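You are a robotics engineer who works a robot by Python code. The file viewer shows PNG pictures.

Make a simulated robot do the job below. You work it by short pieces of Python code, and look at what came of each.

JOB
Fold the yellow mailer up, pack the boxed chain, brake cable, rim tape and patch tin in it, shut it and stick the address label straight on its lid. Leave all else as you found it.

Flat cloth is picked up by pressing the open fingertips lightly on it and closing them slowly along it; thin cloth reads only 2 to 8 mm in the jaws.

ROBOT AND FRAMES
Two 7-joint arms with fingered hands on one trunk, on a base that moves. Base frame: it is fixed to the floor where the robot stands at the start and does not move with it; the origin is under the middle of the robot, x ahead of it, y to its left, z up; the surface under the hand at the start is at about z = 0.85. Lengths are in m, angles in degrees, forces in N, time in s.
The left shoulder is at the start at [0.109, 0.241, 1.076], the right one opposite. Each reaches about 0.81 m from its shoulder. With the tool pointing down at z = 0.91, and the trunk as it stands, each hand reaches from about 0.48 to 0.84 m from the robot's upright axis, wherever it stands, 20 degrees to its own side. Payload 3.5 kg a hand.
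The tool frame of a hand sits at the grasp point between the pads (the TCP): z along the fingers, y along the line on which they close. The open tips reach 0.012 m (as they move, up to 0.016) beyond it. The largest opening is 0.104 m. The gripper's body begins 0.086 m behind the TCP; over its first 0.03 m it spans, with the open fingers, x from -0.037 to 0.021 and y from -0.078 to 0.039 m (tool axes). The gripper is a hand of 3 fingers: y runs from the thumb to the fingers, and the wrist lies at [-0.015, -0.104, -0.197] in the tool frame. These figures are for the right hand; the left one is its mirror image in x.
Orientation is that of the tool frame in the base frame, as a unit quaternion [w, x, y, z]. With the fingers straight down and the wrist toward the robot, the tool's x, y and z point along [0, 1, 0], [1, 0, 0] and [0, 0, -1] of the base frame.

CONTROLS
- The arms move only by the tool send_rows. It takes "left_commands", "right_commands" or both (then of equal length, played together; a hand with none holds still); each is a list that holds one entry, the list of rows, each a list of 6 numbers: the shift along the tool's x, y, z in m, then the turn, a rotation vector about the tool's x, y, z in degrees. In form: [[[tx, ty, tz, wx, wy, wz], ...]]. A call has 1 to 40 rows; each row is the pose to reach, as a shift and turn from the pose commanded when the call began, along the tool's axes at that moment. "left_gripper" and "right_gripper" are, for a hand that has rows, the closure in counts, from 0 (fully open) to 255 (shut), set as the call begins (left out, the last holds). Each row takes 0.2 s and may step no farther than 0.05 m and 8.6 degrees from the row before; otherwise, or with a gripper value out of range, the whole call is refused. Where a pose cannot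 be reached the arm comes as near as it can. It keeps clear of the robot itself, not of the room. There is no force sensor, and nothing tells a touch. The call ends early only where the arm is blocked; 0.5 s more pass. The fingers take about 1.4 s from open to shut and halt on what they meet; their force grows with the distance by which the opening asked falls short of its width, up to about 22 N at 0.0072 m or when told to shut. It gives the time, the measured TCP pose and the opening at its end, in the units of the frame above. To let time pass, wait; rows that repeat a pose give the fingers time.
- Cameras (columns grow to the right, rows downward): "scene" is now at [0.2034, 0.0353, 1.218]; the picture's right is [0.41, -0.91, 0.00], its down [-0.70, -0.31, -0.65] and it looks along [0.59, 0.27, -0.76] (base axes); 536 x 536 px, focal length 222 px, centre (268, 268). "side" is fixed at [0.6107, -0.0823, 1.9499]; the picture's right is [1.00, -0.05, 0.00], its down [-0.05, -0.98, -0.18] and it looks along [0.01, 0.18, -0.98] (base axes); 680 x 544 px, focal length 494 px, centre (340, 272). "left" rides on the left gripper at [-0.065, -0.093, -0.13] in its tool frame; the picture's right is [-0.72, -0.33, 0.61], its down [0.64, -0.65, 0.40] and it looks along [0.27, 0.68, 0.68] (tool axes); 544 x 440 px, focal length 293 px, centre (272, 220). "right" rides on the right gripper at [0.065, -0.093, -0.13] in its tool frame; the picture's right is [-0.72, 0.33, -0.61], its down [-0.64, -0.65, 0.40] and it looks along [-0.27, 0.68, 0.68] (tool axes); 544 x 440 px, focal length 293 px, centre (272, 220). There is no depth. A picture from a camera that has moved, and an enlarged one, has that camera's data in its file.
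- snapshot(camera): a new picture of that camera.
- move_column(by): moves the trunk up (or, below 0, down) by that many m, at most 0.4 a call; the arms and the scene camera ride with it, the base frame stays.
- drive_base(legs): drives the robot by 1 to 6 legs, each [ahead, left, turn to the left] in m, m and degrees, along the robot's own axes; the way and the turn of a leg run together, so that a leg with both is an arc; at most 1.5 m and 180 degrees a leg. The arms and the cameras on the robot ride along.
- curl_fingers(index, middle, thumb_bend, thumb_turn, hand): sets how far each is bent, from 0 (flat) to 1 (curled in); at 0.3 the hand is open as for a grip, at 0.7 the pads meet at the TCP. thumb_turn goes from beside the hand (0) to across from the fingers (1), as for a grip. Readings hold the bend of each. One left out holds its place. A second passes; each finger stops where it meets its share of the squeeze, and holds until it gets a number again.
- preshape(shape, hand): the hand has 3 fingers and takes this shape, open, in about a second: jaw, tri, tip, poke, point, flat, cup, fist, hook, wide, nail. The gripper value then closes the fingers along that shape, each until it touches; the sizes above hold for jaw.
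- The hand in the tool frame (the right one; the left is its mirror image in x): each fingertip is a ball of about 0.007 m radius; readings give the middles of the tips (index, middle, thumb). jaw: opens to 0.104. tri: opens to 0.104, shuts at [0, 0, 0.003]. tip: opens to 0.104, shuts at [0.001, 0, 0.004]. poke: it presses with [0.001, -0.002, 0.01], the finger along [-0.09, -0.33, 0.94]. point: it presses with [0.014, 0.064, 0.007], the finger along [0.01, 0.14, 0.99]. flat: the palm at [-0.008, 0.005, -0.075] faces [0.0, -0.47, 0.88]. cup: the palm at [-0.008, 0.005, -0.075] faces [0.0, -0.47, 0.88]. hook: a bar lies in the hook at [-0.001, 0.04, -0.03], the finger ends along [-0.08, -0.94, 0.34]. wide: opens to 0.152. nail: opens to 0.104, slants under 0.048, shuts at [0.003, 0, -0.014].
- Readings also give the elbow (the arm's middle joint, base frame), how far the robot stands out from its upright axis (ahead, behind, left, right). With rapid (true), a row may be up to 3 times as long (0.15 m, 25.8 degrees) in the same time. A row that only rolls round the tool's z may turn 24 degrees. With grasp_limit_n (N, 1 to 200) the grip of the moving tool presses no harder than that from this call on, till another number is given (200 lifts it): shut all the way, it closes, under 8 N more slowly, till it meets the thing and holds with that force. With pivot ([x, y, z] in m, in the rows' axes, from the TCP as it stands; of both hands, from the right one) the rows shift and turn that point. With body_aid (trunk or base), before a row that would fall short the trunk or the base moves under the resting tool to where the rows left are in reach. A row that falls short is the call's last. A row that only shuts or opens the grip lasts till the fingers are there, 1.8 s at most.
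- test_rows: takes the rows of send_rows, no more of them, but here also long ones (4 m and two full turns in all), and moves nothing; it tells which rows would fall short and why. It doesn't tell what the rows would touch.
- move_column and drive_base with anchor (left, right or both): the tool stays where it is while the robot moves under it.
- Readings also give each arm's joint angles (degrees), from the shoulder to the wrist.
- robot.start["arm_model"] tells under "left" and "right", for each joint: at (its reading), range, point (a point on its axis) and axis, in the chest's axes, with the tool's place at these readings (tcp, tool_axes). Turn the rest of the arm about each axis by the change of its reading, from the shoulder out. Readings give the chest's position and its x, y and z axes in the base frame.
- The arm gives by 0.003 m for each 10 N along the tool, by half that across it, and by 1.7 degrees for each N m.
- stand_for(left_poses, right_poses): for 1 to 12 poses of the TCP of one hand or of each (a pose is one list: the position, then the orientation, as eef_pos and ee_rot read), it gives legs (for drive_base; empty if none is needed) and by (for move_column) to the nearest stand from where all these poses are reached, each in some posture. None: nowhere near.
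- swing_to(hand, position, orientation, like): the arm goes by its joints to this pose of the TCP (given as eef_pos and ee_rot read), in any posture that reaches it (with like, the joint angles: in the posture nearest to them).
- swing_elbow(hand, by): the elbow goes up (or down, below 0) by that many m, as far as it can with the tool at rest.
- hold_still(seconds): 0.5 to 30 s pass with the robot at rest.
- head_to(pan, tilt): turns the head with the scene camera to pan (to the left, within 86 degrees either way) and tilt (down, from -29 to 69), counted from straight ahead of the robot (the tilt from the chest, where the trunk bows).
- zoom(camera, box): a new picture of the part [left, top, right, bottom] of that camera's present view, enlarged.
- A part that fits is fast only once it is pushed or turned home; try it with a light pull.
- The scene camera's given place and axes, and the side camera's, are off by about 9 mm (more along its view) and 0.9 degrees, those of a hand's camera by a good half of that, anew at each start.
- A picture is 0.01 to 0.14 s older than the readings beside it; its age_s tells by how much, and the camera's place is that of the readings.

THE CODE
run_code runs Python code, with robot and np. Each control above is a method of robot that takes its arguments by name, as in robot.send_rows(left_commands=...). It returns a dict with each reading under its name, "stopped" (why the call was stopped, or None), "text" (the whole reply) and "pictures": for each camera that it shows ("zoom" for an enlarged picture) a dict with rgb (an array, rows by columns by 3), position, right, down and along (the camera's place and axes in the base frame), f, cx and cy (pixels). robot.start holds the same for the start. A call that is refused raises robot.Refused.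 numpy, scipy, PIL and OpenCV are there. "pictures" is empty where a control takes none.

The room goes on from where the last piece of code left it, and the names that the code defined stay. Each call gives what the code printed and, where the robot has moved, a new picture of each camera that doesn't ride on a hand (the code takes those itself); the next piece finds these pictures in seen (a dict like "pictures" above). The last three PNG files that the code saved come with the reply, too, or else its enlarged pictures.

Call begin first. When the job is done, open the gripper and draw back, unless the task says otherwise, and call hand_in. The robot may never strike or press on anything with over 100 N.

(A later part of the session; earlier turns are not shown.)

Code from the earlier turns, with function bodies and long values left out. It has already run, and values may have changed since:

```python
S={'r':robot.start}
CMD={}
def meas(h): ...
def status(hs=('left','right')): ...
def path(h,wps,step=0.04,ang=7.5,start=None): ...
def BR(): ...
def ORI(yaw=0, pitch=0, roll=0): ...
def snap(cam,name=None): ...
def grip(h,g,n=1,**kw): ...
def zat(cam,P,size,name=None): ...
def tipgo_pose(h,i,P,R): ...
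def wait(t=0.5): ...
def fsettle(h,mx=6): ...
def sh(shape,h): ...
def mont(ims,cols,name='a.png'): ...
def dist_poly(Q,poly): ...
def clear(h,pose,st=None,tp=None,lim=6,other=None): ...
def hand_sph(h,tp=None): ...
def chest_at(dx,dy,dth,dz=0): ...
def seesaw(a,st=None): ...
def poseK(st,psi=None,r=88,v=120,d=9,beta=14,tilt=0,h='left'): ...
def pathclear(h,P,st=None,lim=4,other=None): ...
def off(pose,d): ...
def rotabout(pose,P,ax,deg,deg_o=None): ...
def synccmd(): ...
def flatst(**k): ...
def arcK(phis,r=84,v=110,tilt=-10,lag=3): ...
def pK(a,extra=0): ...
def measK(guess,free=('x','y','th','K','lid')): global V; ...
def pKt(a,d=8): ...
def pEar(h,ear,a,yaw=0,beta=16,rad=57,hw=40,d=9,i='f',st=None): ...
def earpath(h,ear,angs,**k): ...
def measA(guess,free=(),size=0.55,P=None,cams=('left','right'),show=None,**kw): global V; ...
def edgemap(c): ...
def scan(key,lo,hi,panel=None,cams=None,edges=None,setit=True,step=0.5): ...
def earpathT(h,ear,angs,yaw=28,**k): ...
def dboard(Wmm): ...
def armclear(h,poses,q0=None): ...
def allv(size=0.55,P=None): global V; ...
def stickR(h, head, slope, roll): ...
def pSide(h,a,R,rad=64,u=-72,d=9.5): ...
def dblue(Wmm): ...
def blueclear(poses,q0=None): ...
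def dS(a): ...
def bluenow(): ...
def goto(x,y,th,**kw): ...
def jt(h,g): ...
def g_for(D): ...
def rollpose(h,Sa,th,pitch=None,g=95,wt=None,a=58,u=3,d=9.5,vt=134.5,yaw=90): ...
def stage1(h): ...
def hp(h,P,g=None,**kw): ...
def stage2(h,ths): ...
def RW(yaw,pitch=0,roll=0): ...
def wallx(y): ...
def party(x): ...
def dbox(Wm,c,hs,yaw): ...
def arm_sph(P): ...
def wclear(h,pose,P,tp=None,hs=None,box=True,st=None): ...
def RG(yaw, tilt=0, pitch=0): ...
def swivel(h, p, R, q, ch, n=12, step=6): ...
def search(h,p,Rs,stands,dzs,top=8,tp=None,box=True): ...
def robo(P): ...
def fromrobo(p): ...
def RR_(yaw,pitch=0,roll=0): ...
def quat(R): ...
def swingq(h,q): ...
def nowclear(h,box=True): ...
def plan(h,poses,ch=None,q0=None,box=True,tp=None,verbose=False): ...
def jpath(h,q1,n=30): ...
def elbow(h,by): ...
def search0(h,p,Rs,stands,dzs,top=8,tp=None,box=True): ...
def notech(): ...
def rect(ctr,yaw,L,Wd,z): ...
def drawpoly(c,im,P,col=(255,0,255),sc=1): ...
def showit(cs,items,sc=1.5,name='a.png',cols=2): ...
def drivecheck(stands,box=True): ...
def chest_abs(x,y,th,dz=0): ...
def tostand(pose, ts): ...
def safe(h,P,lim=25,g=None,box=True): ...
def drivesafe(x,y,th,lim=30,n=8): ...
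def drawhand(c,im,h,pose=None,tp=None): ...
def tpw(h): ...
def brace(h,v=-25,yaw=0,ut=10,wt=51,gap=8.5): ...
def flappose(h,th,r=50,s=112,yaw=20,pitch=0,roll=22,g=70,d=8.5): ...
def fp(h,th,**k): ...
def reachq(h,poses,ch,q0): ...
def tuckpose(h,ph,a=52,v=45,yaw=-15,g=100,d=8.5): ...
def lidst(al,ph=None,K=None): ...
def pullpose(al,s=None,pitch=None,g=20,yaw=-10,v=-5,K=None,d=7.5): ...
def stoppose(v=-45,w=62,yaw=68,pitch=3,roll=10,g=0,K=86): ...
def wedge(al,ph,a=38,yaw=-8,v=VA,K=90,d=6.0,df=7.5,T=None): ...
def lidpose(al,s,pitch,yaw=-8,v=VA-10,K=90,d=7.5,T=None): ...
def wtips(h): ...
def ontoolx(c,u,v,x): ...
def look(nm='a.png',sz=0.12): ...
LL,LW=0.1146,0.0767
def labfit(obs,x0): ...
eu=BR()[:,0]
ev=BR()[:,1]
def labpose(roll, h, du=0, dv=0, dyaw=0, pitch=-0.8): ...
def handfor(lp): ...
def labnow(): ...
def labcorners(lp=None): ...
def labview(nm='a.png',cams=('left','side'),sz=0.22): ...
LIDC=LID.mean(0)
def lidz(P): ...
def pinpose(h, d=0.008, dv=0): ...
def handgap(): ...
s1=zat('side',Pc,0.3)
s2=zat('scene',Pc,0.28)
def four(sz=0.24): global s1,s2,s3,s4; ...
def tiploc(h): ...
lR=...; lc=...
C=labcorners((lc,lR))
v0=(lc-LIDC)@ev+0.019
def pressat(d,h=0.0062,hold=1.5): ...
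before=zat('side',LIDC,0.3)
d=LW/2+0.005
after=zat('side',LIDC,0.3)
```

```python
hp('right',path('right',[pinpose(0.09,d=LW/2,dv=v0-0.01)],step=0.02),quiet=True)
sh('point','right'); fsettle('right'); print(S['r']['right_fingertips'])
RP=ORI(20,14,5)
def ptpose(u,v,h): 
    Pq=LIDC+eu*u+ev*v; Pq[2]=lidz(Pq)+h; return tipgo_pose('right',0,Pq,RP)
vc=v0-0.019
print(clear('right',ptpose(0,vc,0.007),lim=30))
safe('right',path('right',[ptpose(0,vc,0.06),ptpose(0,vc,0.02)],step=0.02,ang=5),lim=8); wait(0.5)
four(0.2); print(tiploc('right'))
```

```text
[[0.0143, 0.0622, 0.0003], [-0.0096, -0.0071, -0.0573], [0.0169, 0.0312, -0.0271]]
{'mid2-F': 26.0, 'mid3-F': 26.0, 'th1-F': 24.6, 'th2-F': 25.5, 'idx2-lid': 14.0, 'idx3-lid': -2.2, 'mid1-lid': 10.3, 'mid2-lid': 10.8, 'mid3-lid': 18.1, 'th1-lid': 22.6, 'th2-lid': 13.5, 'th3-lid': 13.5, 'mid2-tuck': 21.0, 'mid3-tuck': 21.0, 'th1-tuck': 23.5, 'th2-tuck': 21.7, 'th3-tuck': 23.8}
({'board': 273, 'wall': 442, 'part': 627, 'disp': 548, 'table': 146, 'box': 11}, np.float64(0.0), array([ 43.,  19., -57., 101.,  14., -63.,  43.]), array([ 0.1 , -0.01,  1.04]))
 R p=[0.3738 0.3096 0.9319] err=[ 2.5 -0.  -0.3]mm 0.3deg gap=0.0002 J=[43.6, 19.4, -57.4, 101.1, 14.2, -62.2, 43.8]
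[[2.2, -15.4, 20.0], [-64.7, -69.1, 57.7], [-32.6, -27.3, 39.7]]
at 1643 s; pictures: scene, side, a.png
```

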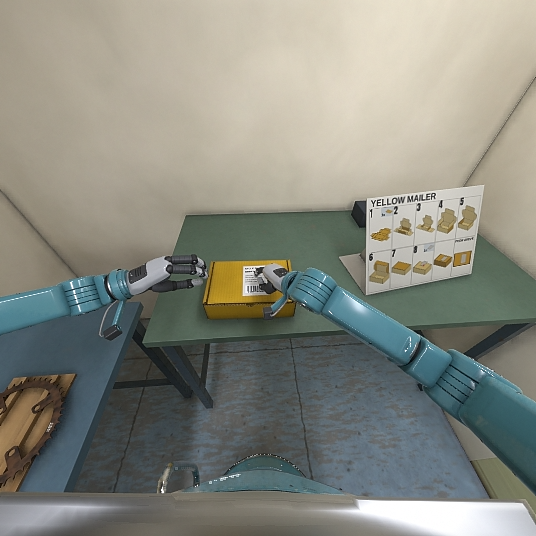

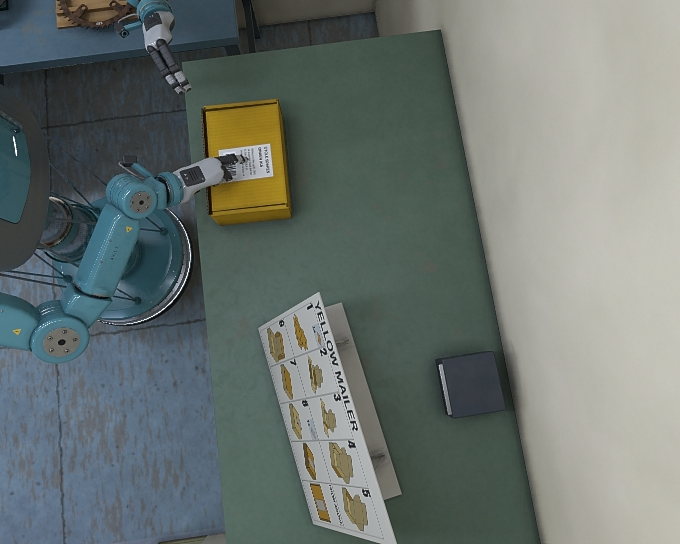

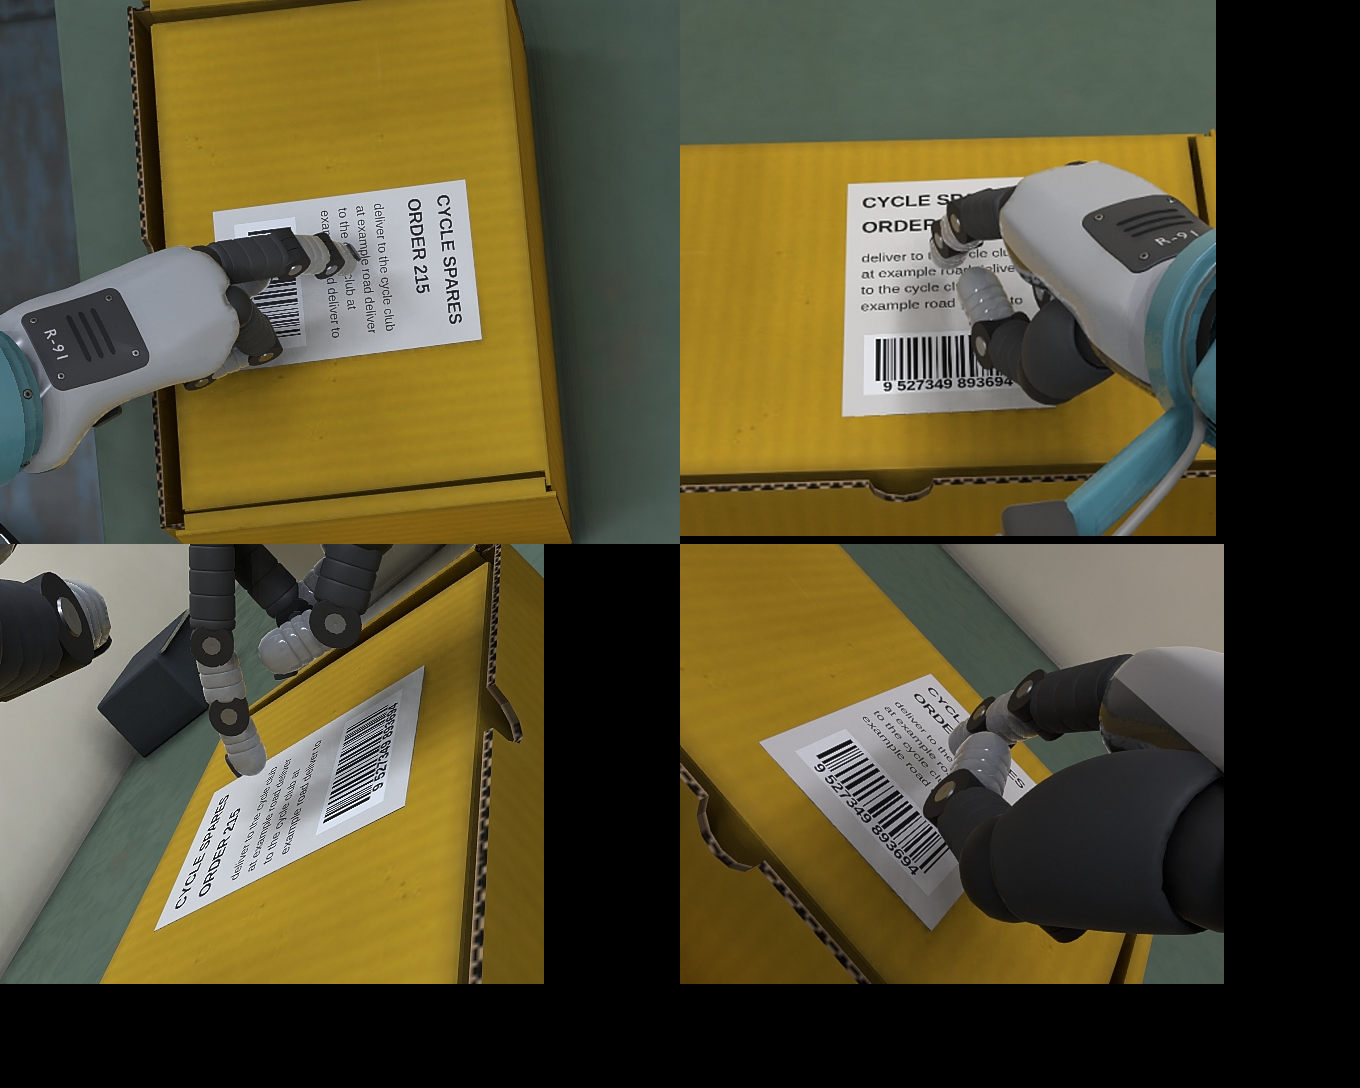

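```python
t0=np.array(S['r']['right_fingertips'][0])
def ptpose(u,v,h): 
    Pq=LIDC+eu*u+ev*v; Pq[2]=lidz(Pq)+h; return tipgo_pose('right',t0,Pq,RP)
def rep(s): print(s,np.round(BR().T@(meas('right')[0]-CMD['right'][0])*1000,1),tiploc('right')[0],S['r']['right_fingertips'][0])
for h in (0.012,0.009,0.007,0.005,0.0035):
    hp('right',path('right',[ptpose(0,vc,h)],step=0.003),quiet=True); wait(0.5); rep(h)
wait(1.5)
hp('right',path('right',[ptpose(0,vc,0.0062)],step=0.002),quiet=True); wait(0.5); rep('ease')
b1=zat('side',LIDC,0.3); l1=zat('left',lc,0.16)
hp('right',path('right',[ptpose(0,vc-0.007,0.0062)],step=0.001),quiet=True); wait(0.5); rep('drag')
b2=zat('side',LIDC,0.3); l2=zat('left',lc,0.16)
hp('right',path('right',[ptpose(0,vc-0.006,0.03)],step=0.004),quiet=True)
mont([b1,b2,l1,l2],2,'a.png')
```

```text
0.012 [1.7 0.7 1.2] [1.5, -14.6, 13.4] [0.0143, 0.0622, 0.0003]
0.009 [1.7 0.4 0.2] [1.6, -14.9, 9.4] [0.0143, 0.0622, 0.0003]
0.007 [-0.5  1.4  0.8] [0.2, -14.0, 8.1] [0.0139, 0.063, 0.0004]
0.005 [1.9 0.5 1.1] [2.6, -15.0, 6.4] [0.0139, 0.063, 0.0004]
0.0035 [0.8 0.9 1. ] [1.1, -14.5, 6.0] [0.0143, 0.0629, -0.0006]
ease [0.6 1.  1. ] [0.2, -15.4, 8.0] [0.0135, 0.0618, -0.0004]
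drag [-0.3  0.8  0.4] [0.9, -21.7, 7.0] [0.0137, 0.0634, 0.0003]
at 1655 s; pictures: scene, side, a.png
```

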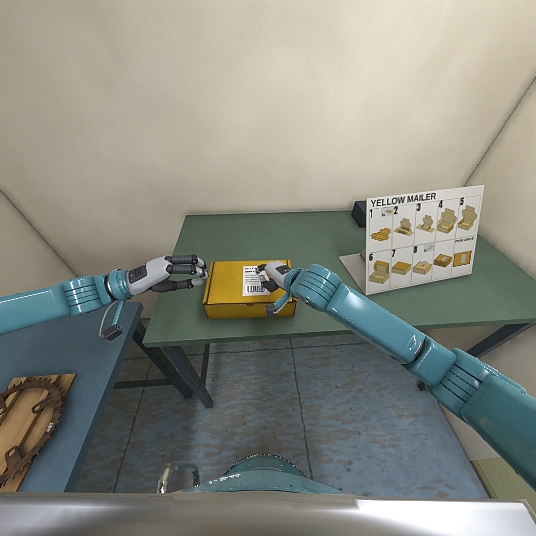

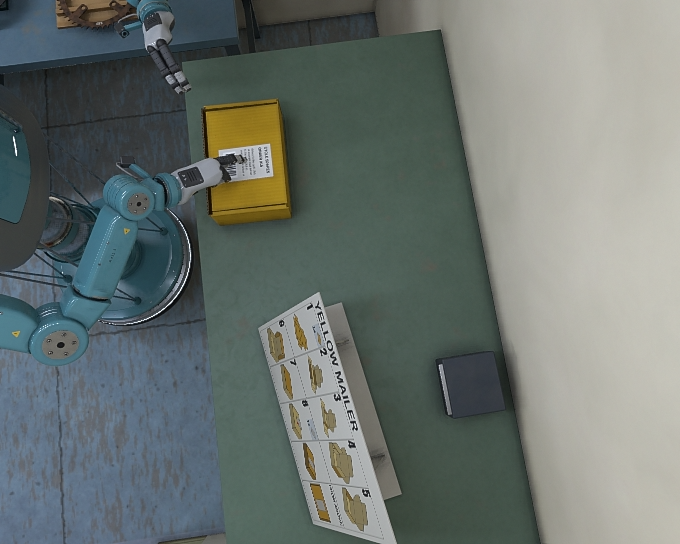

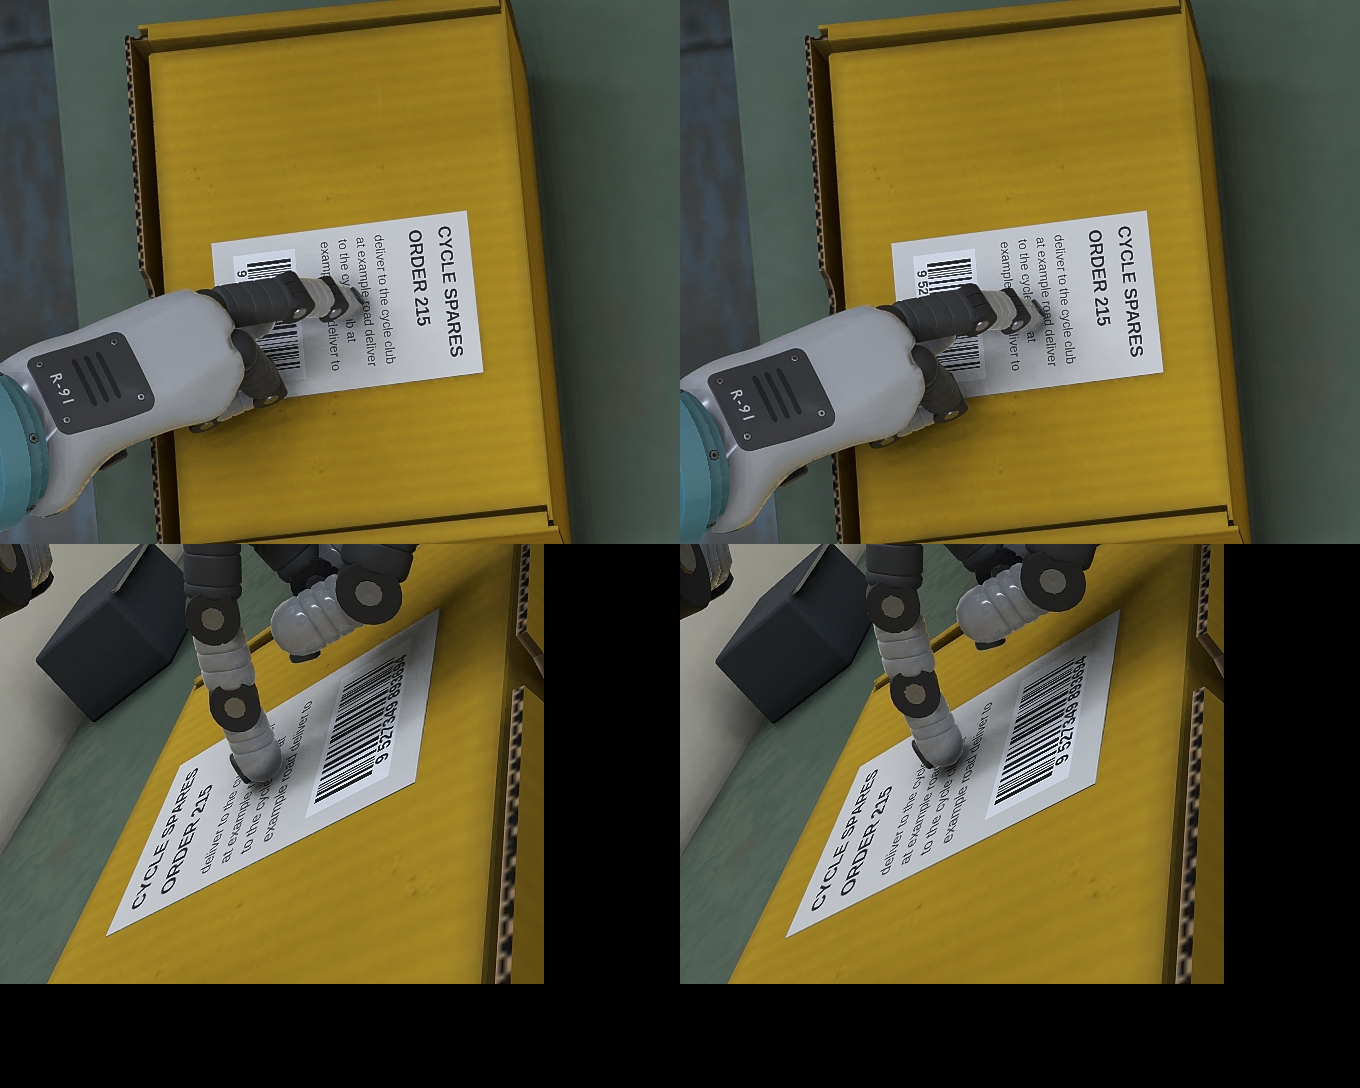

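```python
hp('right',path('right',[ptpose(0,vc+0.003,0.012)],step=0.006),quiet=True)
for h in (0.006,0.003,0.001,-0.001):
    hp('right',path('right',[ptpose(0,vc+0.003,h)],step=0.002),quiet=True); wait(0.5); rep(h)
wait(1.5)
hp('right',path('right',[ptpose(0,vc+0.003,0.003)],step=0.002),quiet=True); wait(0.5); rep('ease')
b1=zat('side',LIDC,0.3); l1=zat('left',lc,0.16)
hp('right',path('right',[ptpose(0,vc-0.005,0.003)],step=0.001),quiet=True); wait(0.5); rep('drag')
b2=zat('side',LIDC,0.3); l2=zat('left',lc,0.16)
hp('right',path('right',[ptpose(0,vc-0.003,0.008),ptpose(0,vc-0.003,0.03)],step=0.004),quiet=True)
mont([b1,b2,l1,l2],2,'a.png')
```

```text
0.006 [-0.1  1.1  0.9] [1.0, -11.4, 7.3] [0.0137, 0.0634, 0.0003]
0.003 [1.  1.4 2. ] [1.9, -11.2, 6.3] [0.0136, 0.0634, -0.0002]
0.001 [-0.4  1.2  2.6] [-0.2, -11.9, 5.7] [0.0135, 0.0628, -0.0009]
-0.001 [0.4 0.7 4.8] [0.8, -12.3, 5.6] [0.0136, 0.0629, -0.0001]
ease [0.3 1.2 2.1] [0.4, -11.3, 6.1] [0.0141, 0.0626, 0.0]
drag [-0.   1.   3.4] [0.4, -20.2, 7.1] [0.0133, 0.0625, 0.0]
at 1668 s; pictures: scene, side, a.png
```

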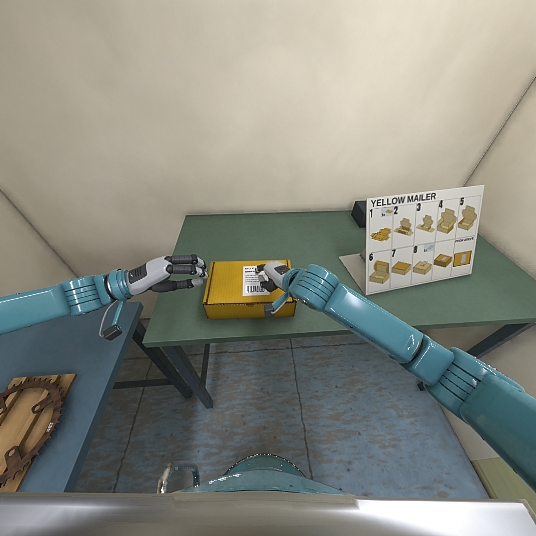

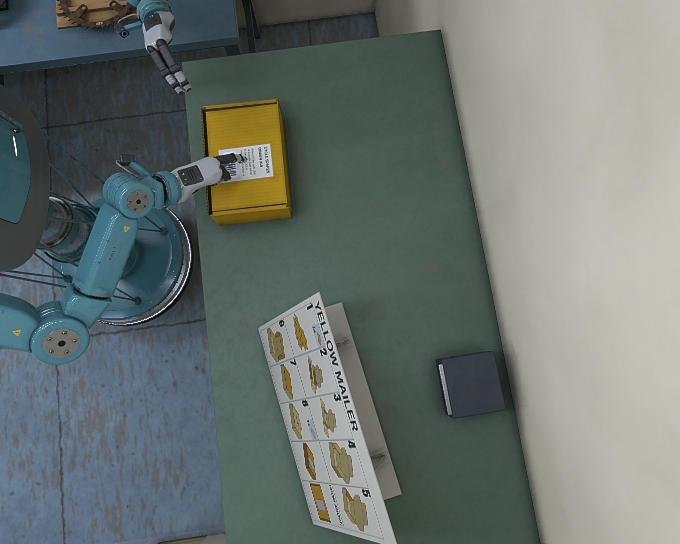

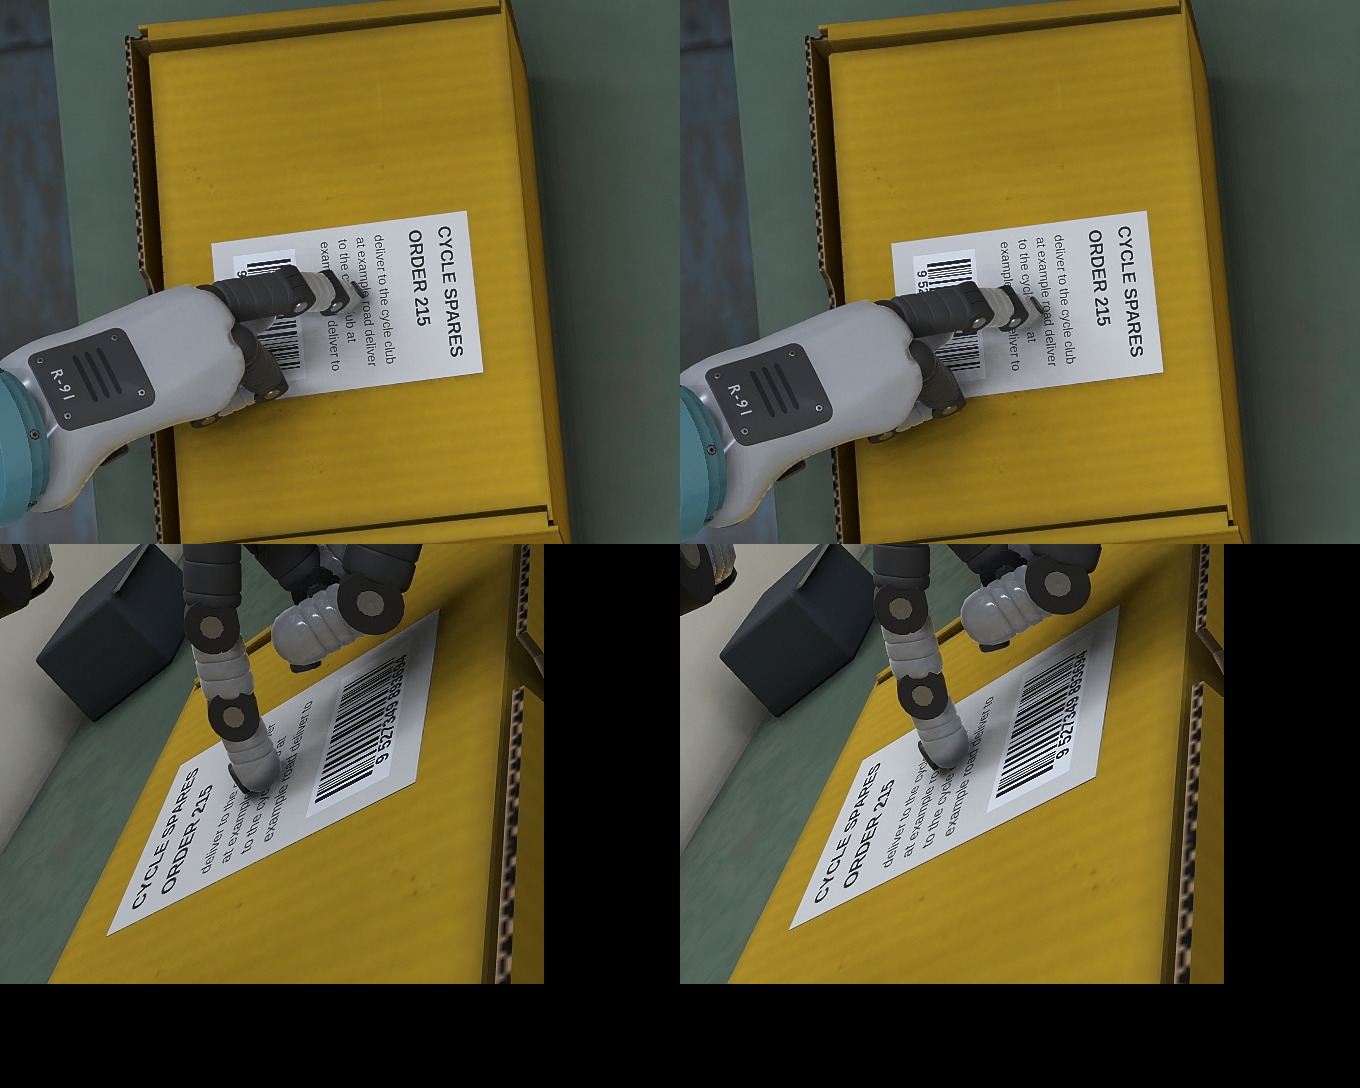

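```python
for dv in (0.028,-0.028):
    hp('right',path('right',[ptpose(0,vc+dv,0.028),ptpose(0,vc+dv,0.01)],step=0.012),quiet=True)
    hp('right',path('right',[ptpose(0,vc+dv,0.001)],step=0.002),quiet=True); wait(1.5); rep(dv)
    hp('right',path('right',[ptpose(0,vc+dv,0.028)],step=0.006),quiet=True)
p,R=CMD['right']
safe('right',path('right',[(p+[0,0,0.06],R),(np.array([0.36,0.12,1.08]),ORI(20,25,10))],step=0.03,ang=6),lim=15)
sh('jaw','right'); grip('right',0,n=3)
p,R=CMD['left']
safe('left',path('left',[(p+[0.0,0.05,0.06],R)],step=0.03),lim=40)
sh('jaw','left'); grip('left',0,n=3,grasp_limit_n=200)
wait(3); status(); print(nowclear('left'),nowclear('right'))
s1=zat('side',LIDC,0.38); s2=zat('scene',LIDC-[0,0,0.02],0.33); mont([s1,s2],2,'a.png')
```

```text
0.028 [-0.6  0.7  2.2] [0.0, 12.8, 4.2] [0.014, 0.0628, 0.0002]
-0.028 [0.8 0.5 3.6] [1.6, -43.7, 5.6] [0.0136, 0.0629, 0.0004]
({'board': 187, 'wall': 498, 'part': 470, 'disp': 502, 'table': 184, 'box': 49}, np.float64(0.0), array([ 38.,  56., -33., 125.,  45., -52.,  38.]), array([ 0.02, -0.17,  1.12]))
 R p=[0.3601 0.1207 1.0805] err=[0.1 0.7 0.5]mm 0.3deg gap=0.0 J=[39.2, 56.8, -33.8, 125.4, 44.1, -51.8, 39.3]
({'board': 490, 'wall': 570, 'part': 999, 'disp': 752, 'table': 192, 'box': 113}, np.float64(0.0), array([ 75.,  73., -91., 101.,  16.,  43.,  51.]), array([0.  , 0.83, 1.22]))
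 L p=[0.3201 0.5138 1.104 ] err=[-0.7 -1.4  0.1]mm 0.3deg gap=0.0148 J=[74.4, 73.5, -90.3, 102.1, 15.6, 42.8, 51.6]
 L p=[0.32   0.5135 1.1039] err=[-0.8 -1.7  0. ]mm 0.3deg gap=0.0986 J=[74.3, 73.4, -90.3, 102.1, 15.7, 42.9, 51.5]
 R p=[0.3603 0.1208 1.0804] err=[0.3 0.8 0.4]mm 0.3deg gap=0.0952 J=[39.3, 56.7, -33.9, 125.4, 44.0, -51.9, 39.4]
({'board': 504, 'wall': 567, 'part': 1138, 'disp': 775, 'table': 231, 'box': 132}, array([0.003, 0.831, 1.222])) ({'board': 165, 'wall': 521, 'part': 468, 'disp': 482, 'table': 289, 'box': 172}, array([ 0.023, -0.174,  1.128]))
at 1692 s; pictures: scene, side, a.png
```

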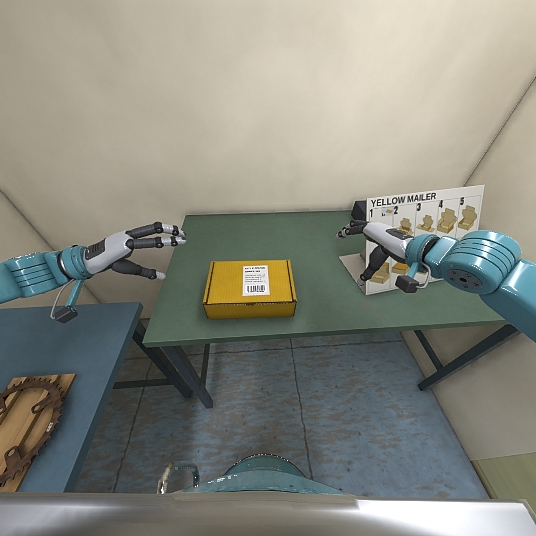

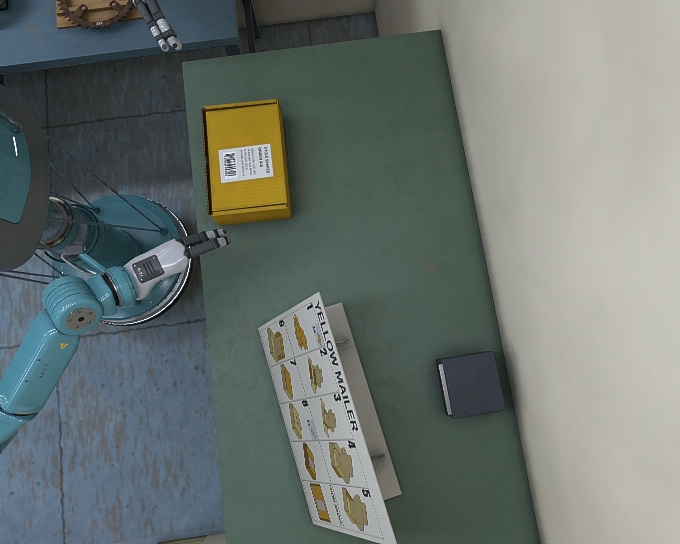

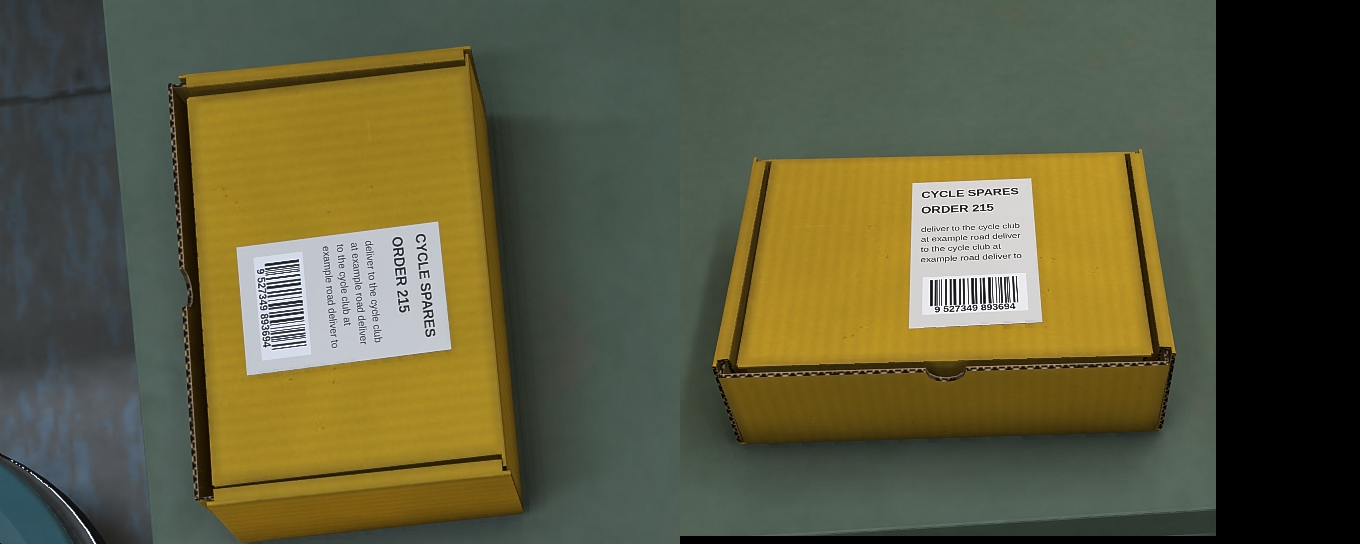

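```python
drivesafe(-0.22,0.27,0)
wait(10)
now=snap('side'); st0=robot.start['pictures']['side']
mont([st0['rgb'],now['rgb']],2,'a.png')
s1b=zat('side',LIDC,0.38); s2b=zat('scene',LIDC-[0,0,0.02],0.33); mont([s1b,s2b],2,'b.png')
print(np.abs(s1b['rgb'].astype(int)-s1['rgb'])[60:490,190:500].mean())
```

```text
drive clearance 130 ('left', 'box', array([-0.16,  0.3 ,  0.1 ]))
base [-0.223, 0.2691, 0.3] None stands [0.579, 0.24, 0.583, 0.56]
2.999789947486872
at 1707 s; pictures: scene, side, a.png, b.png
```

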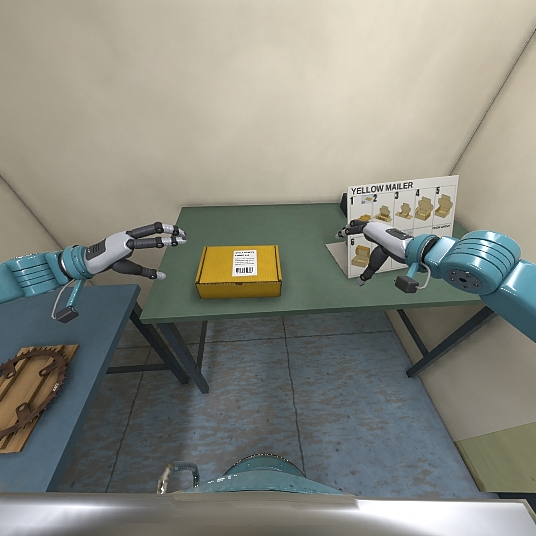

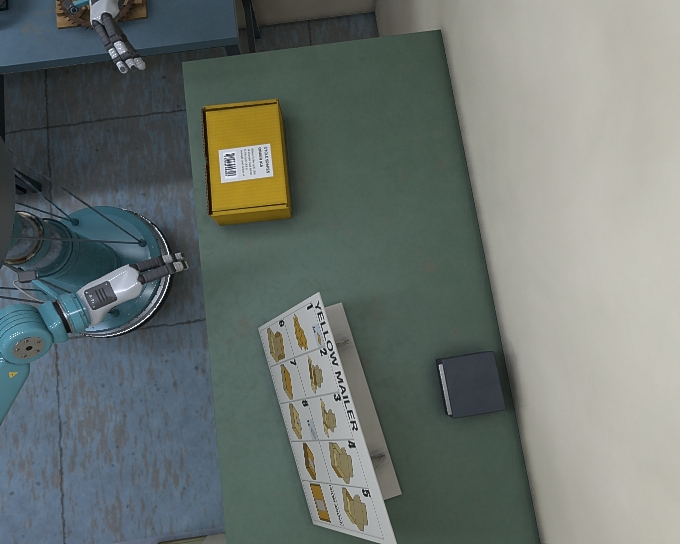

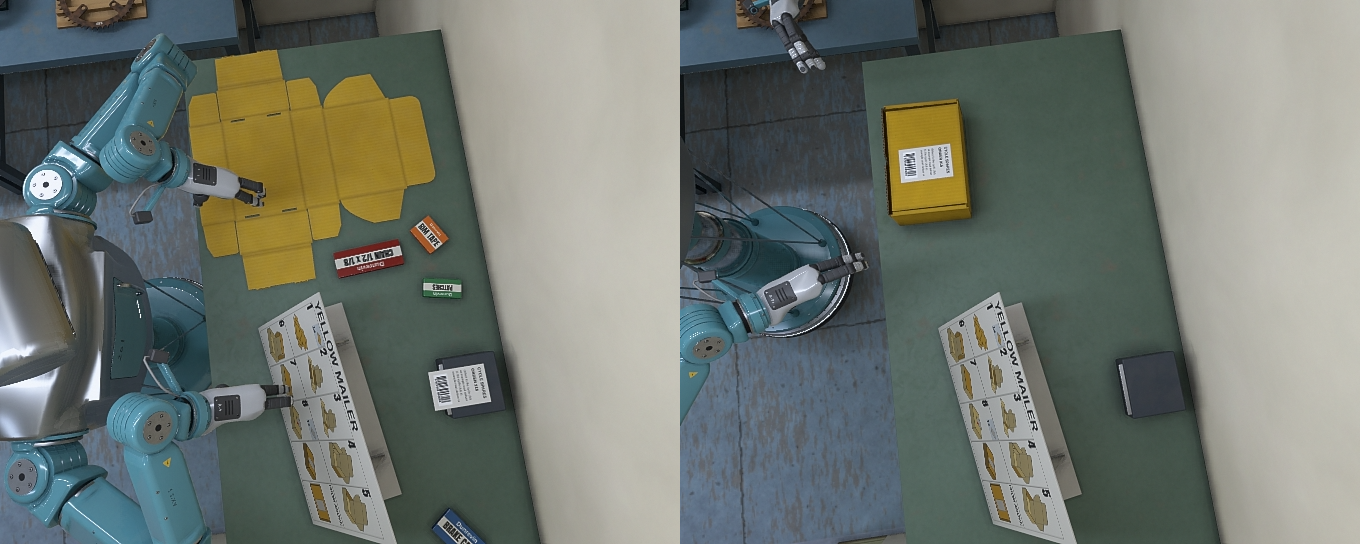

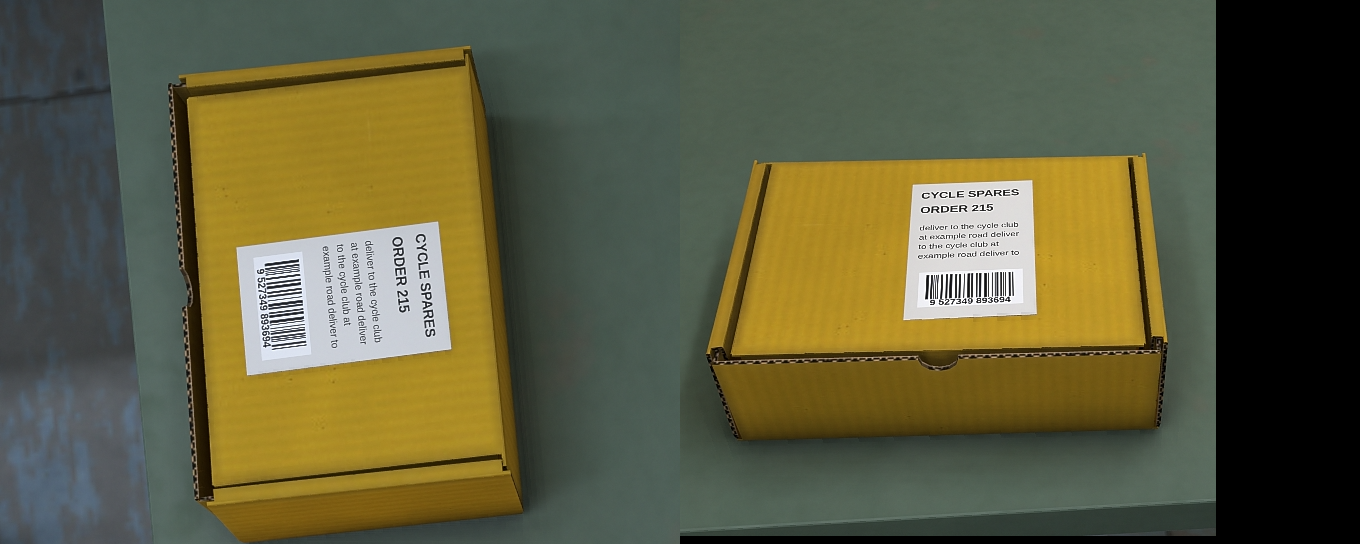

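Request:
hand_in()

```text
Handed in.
```

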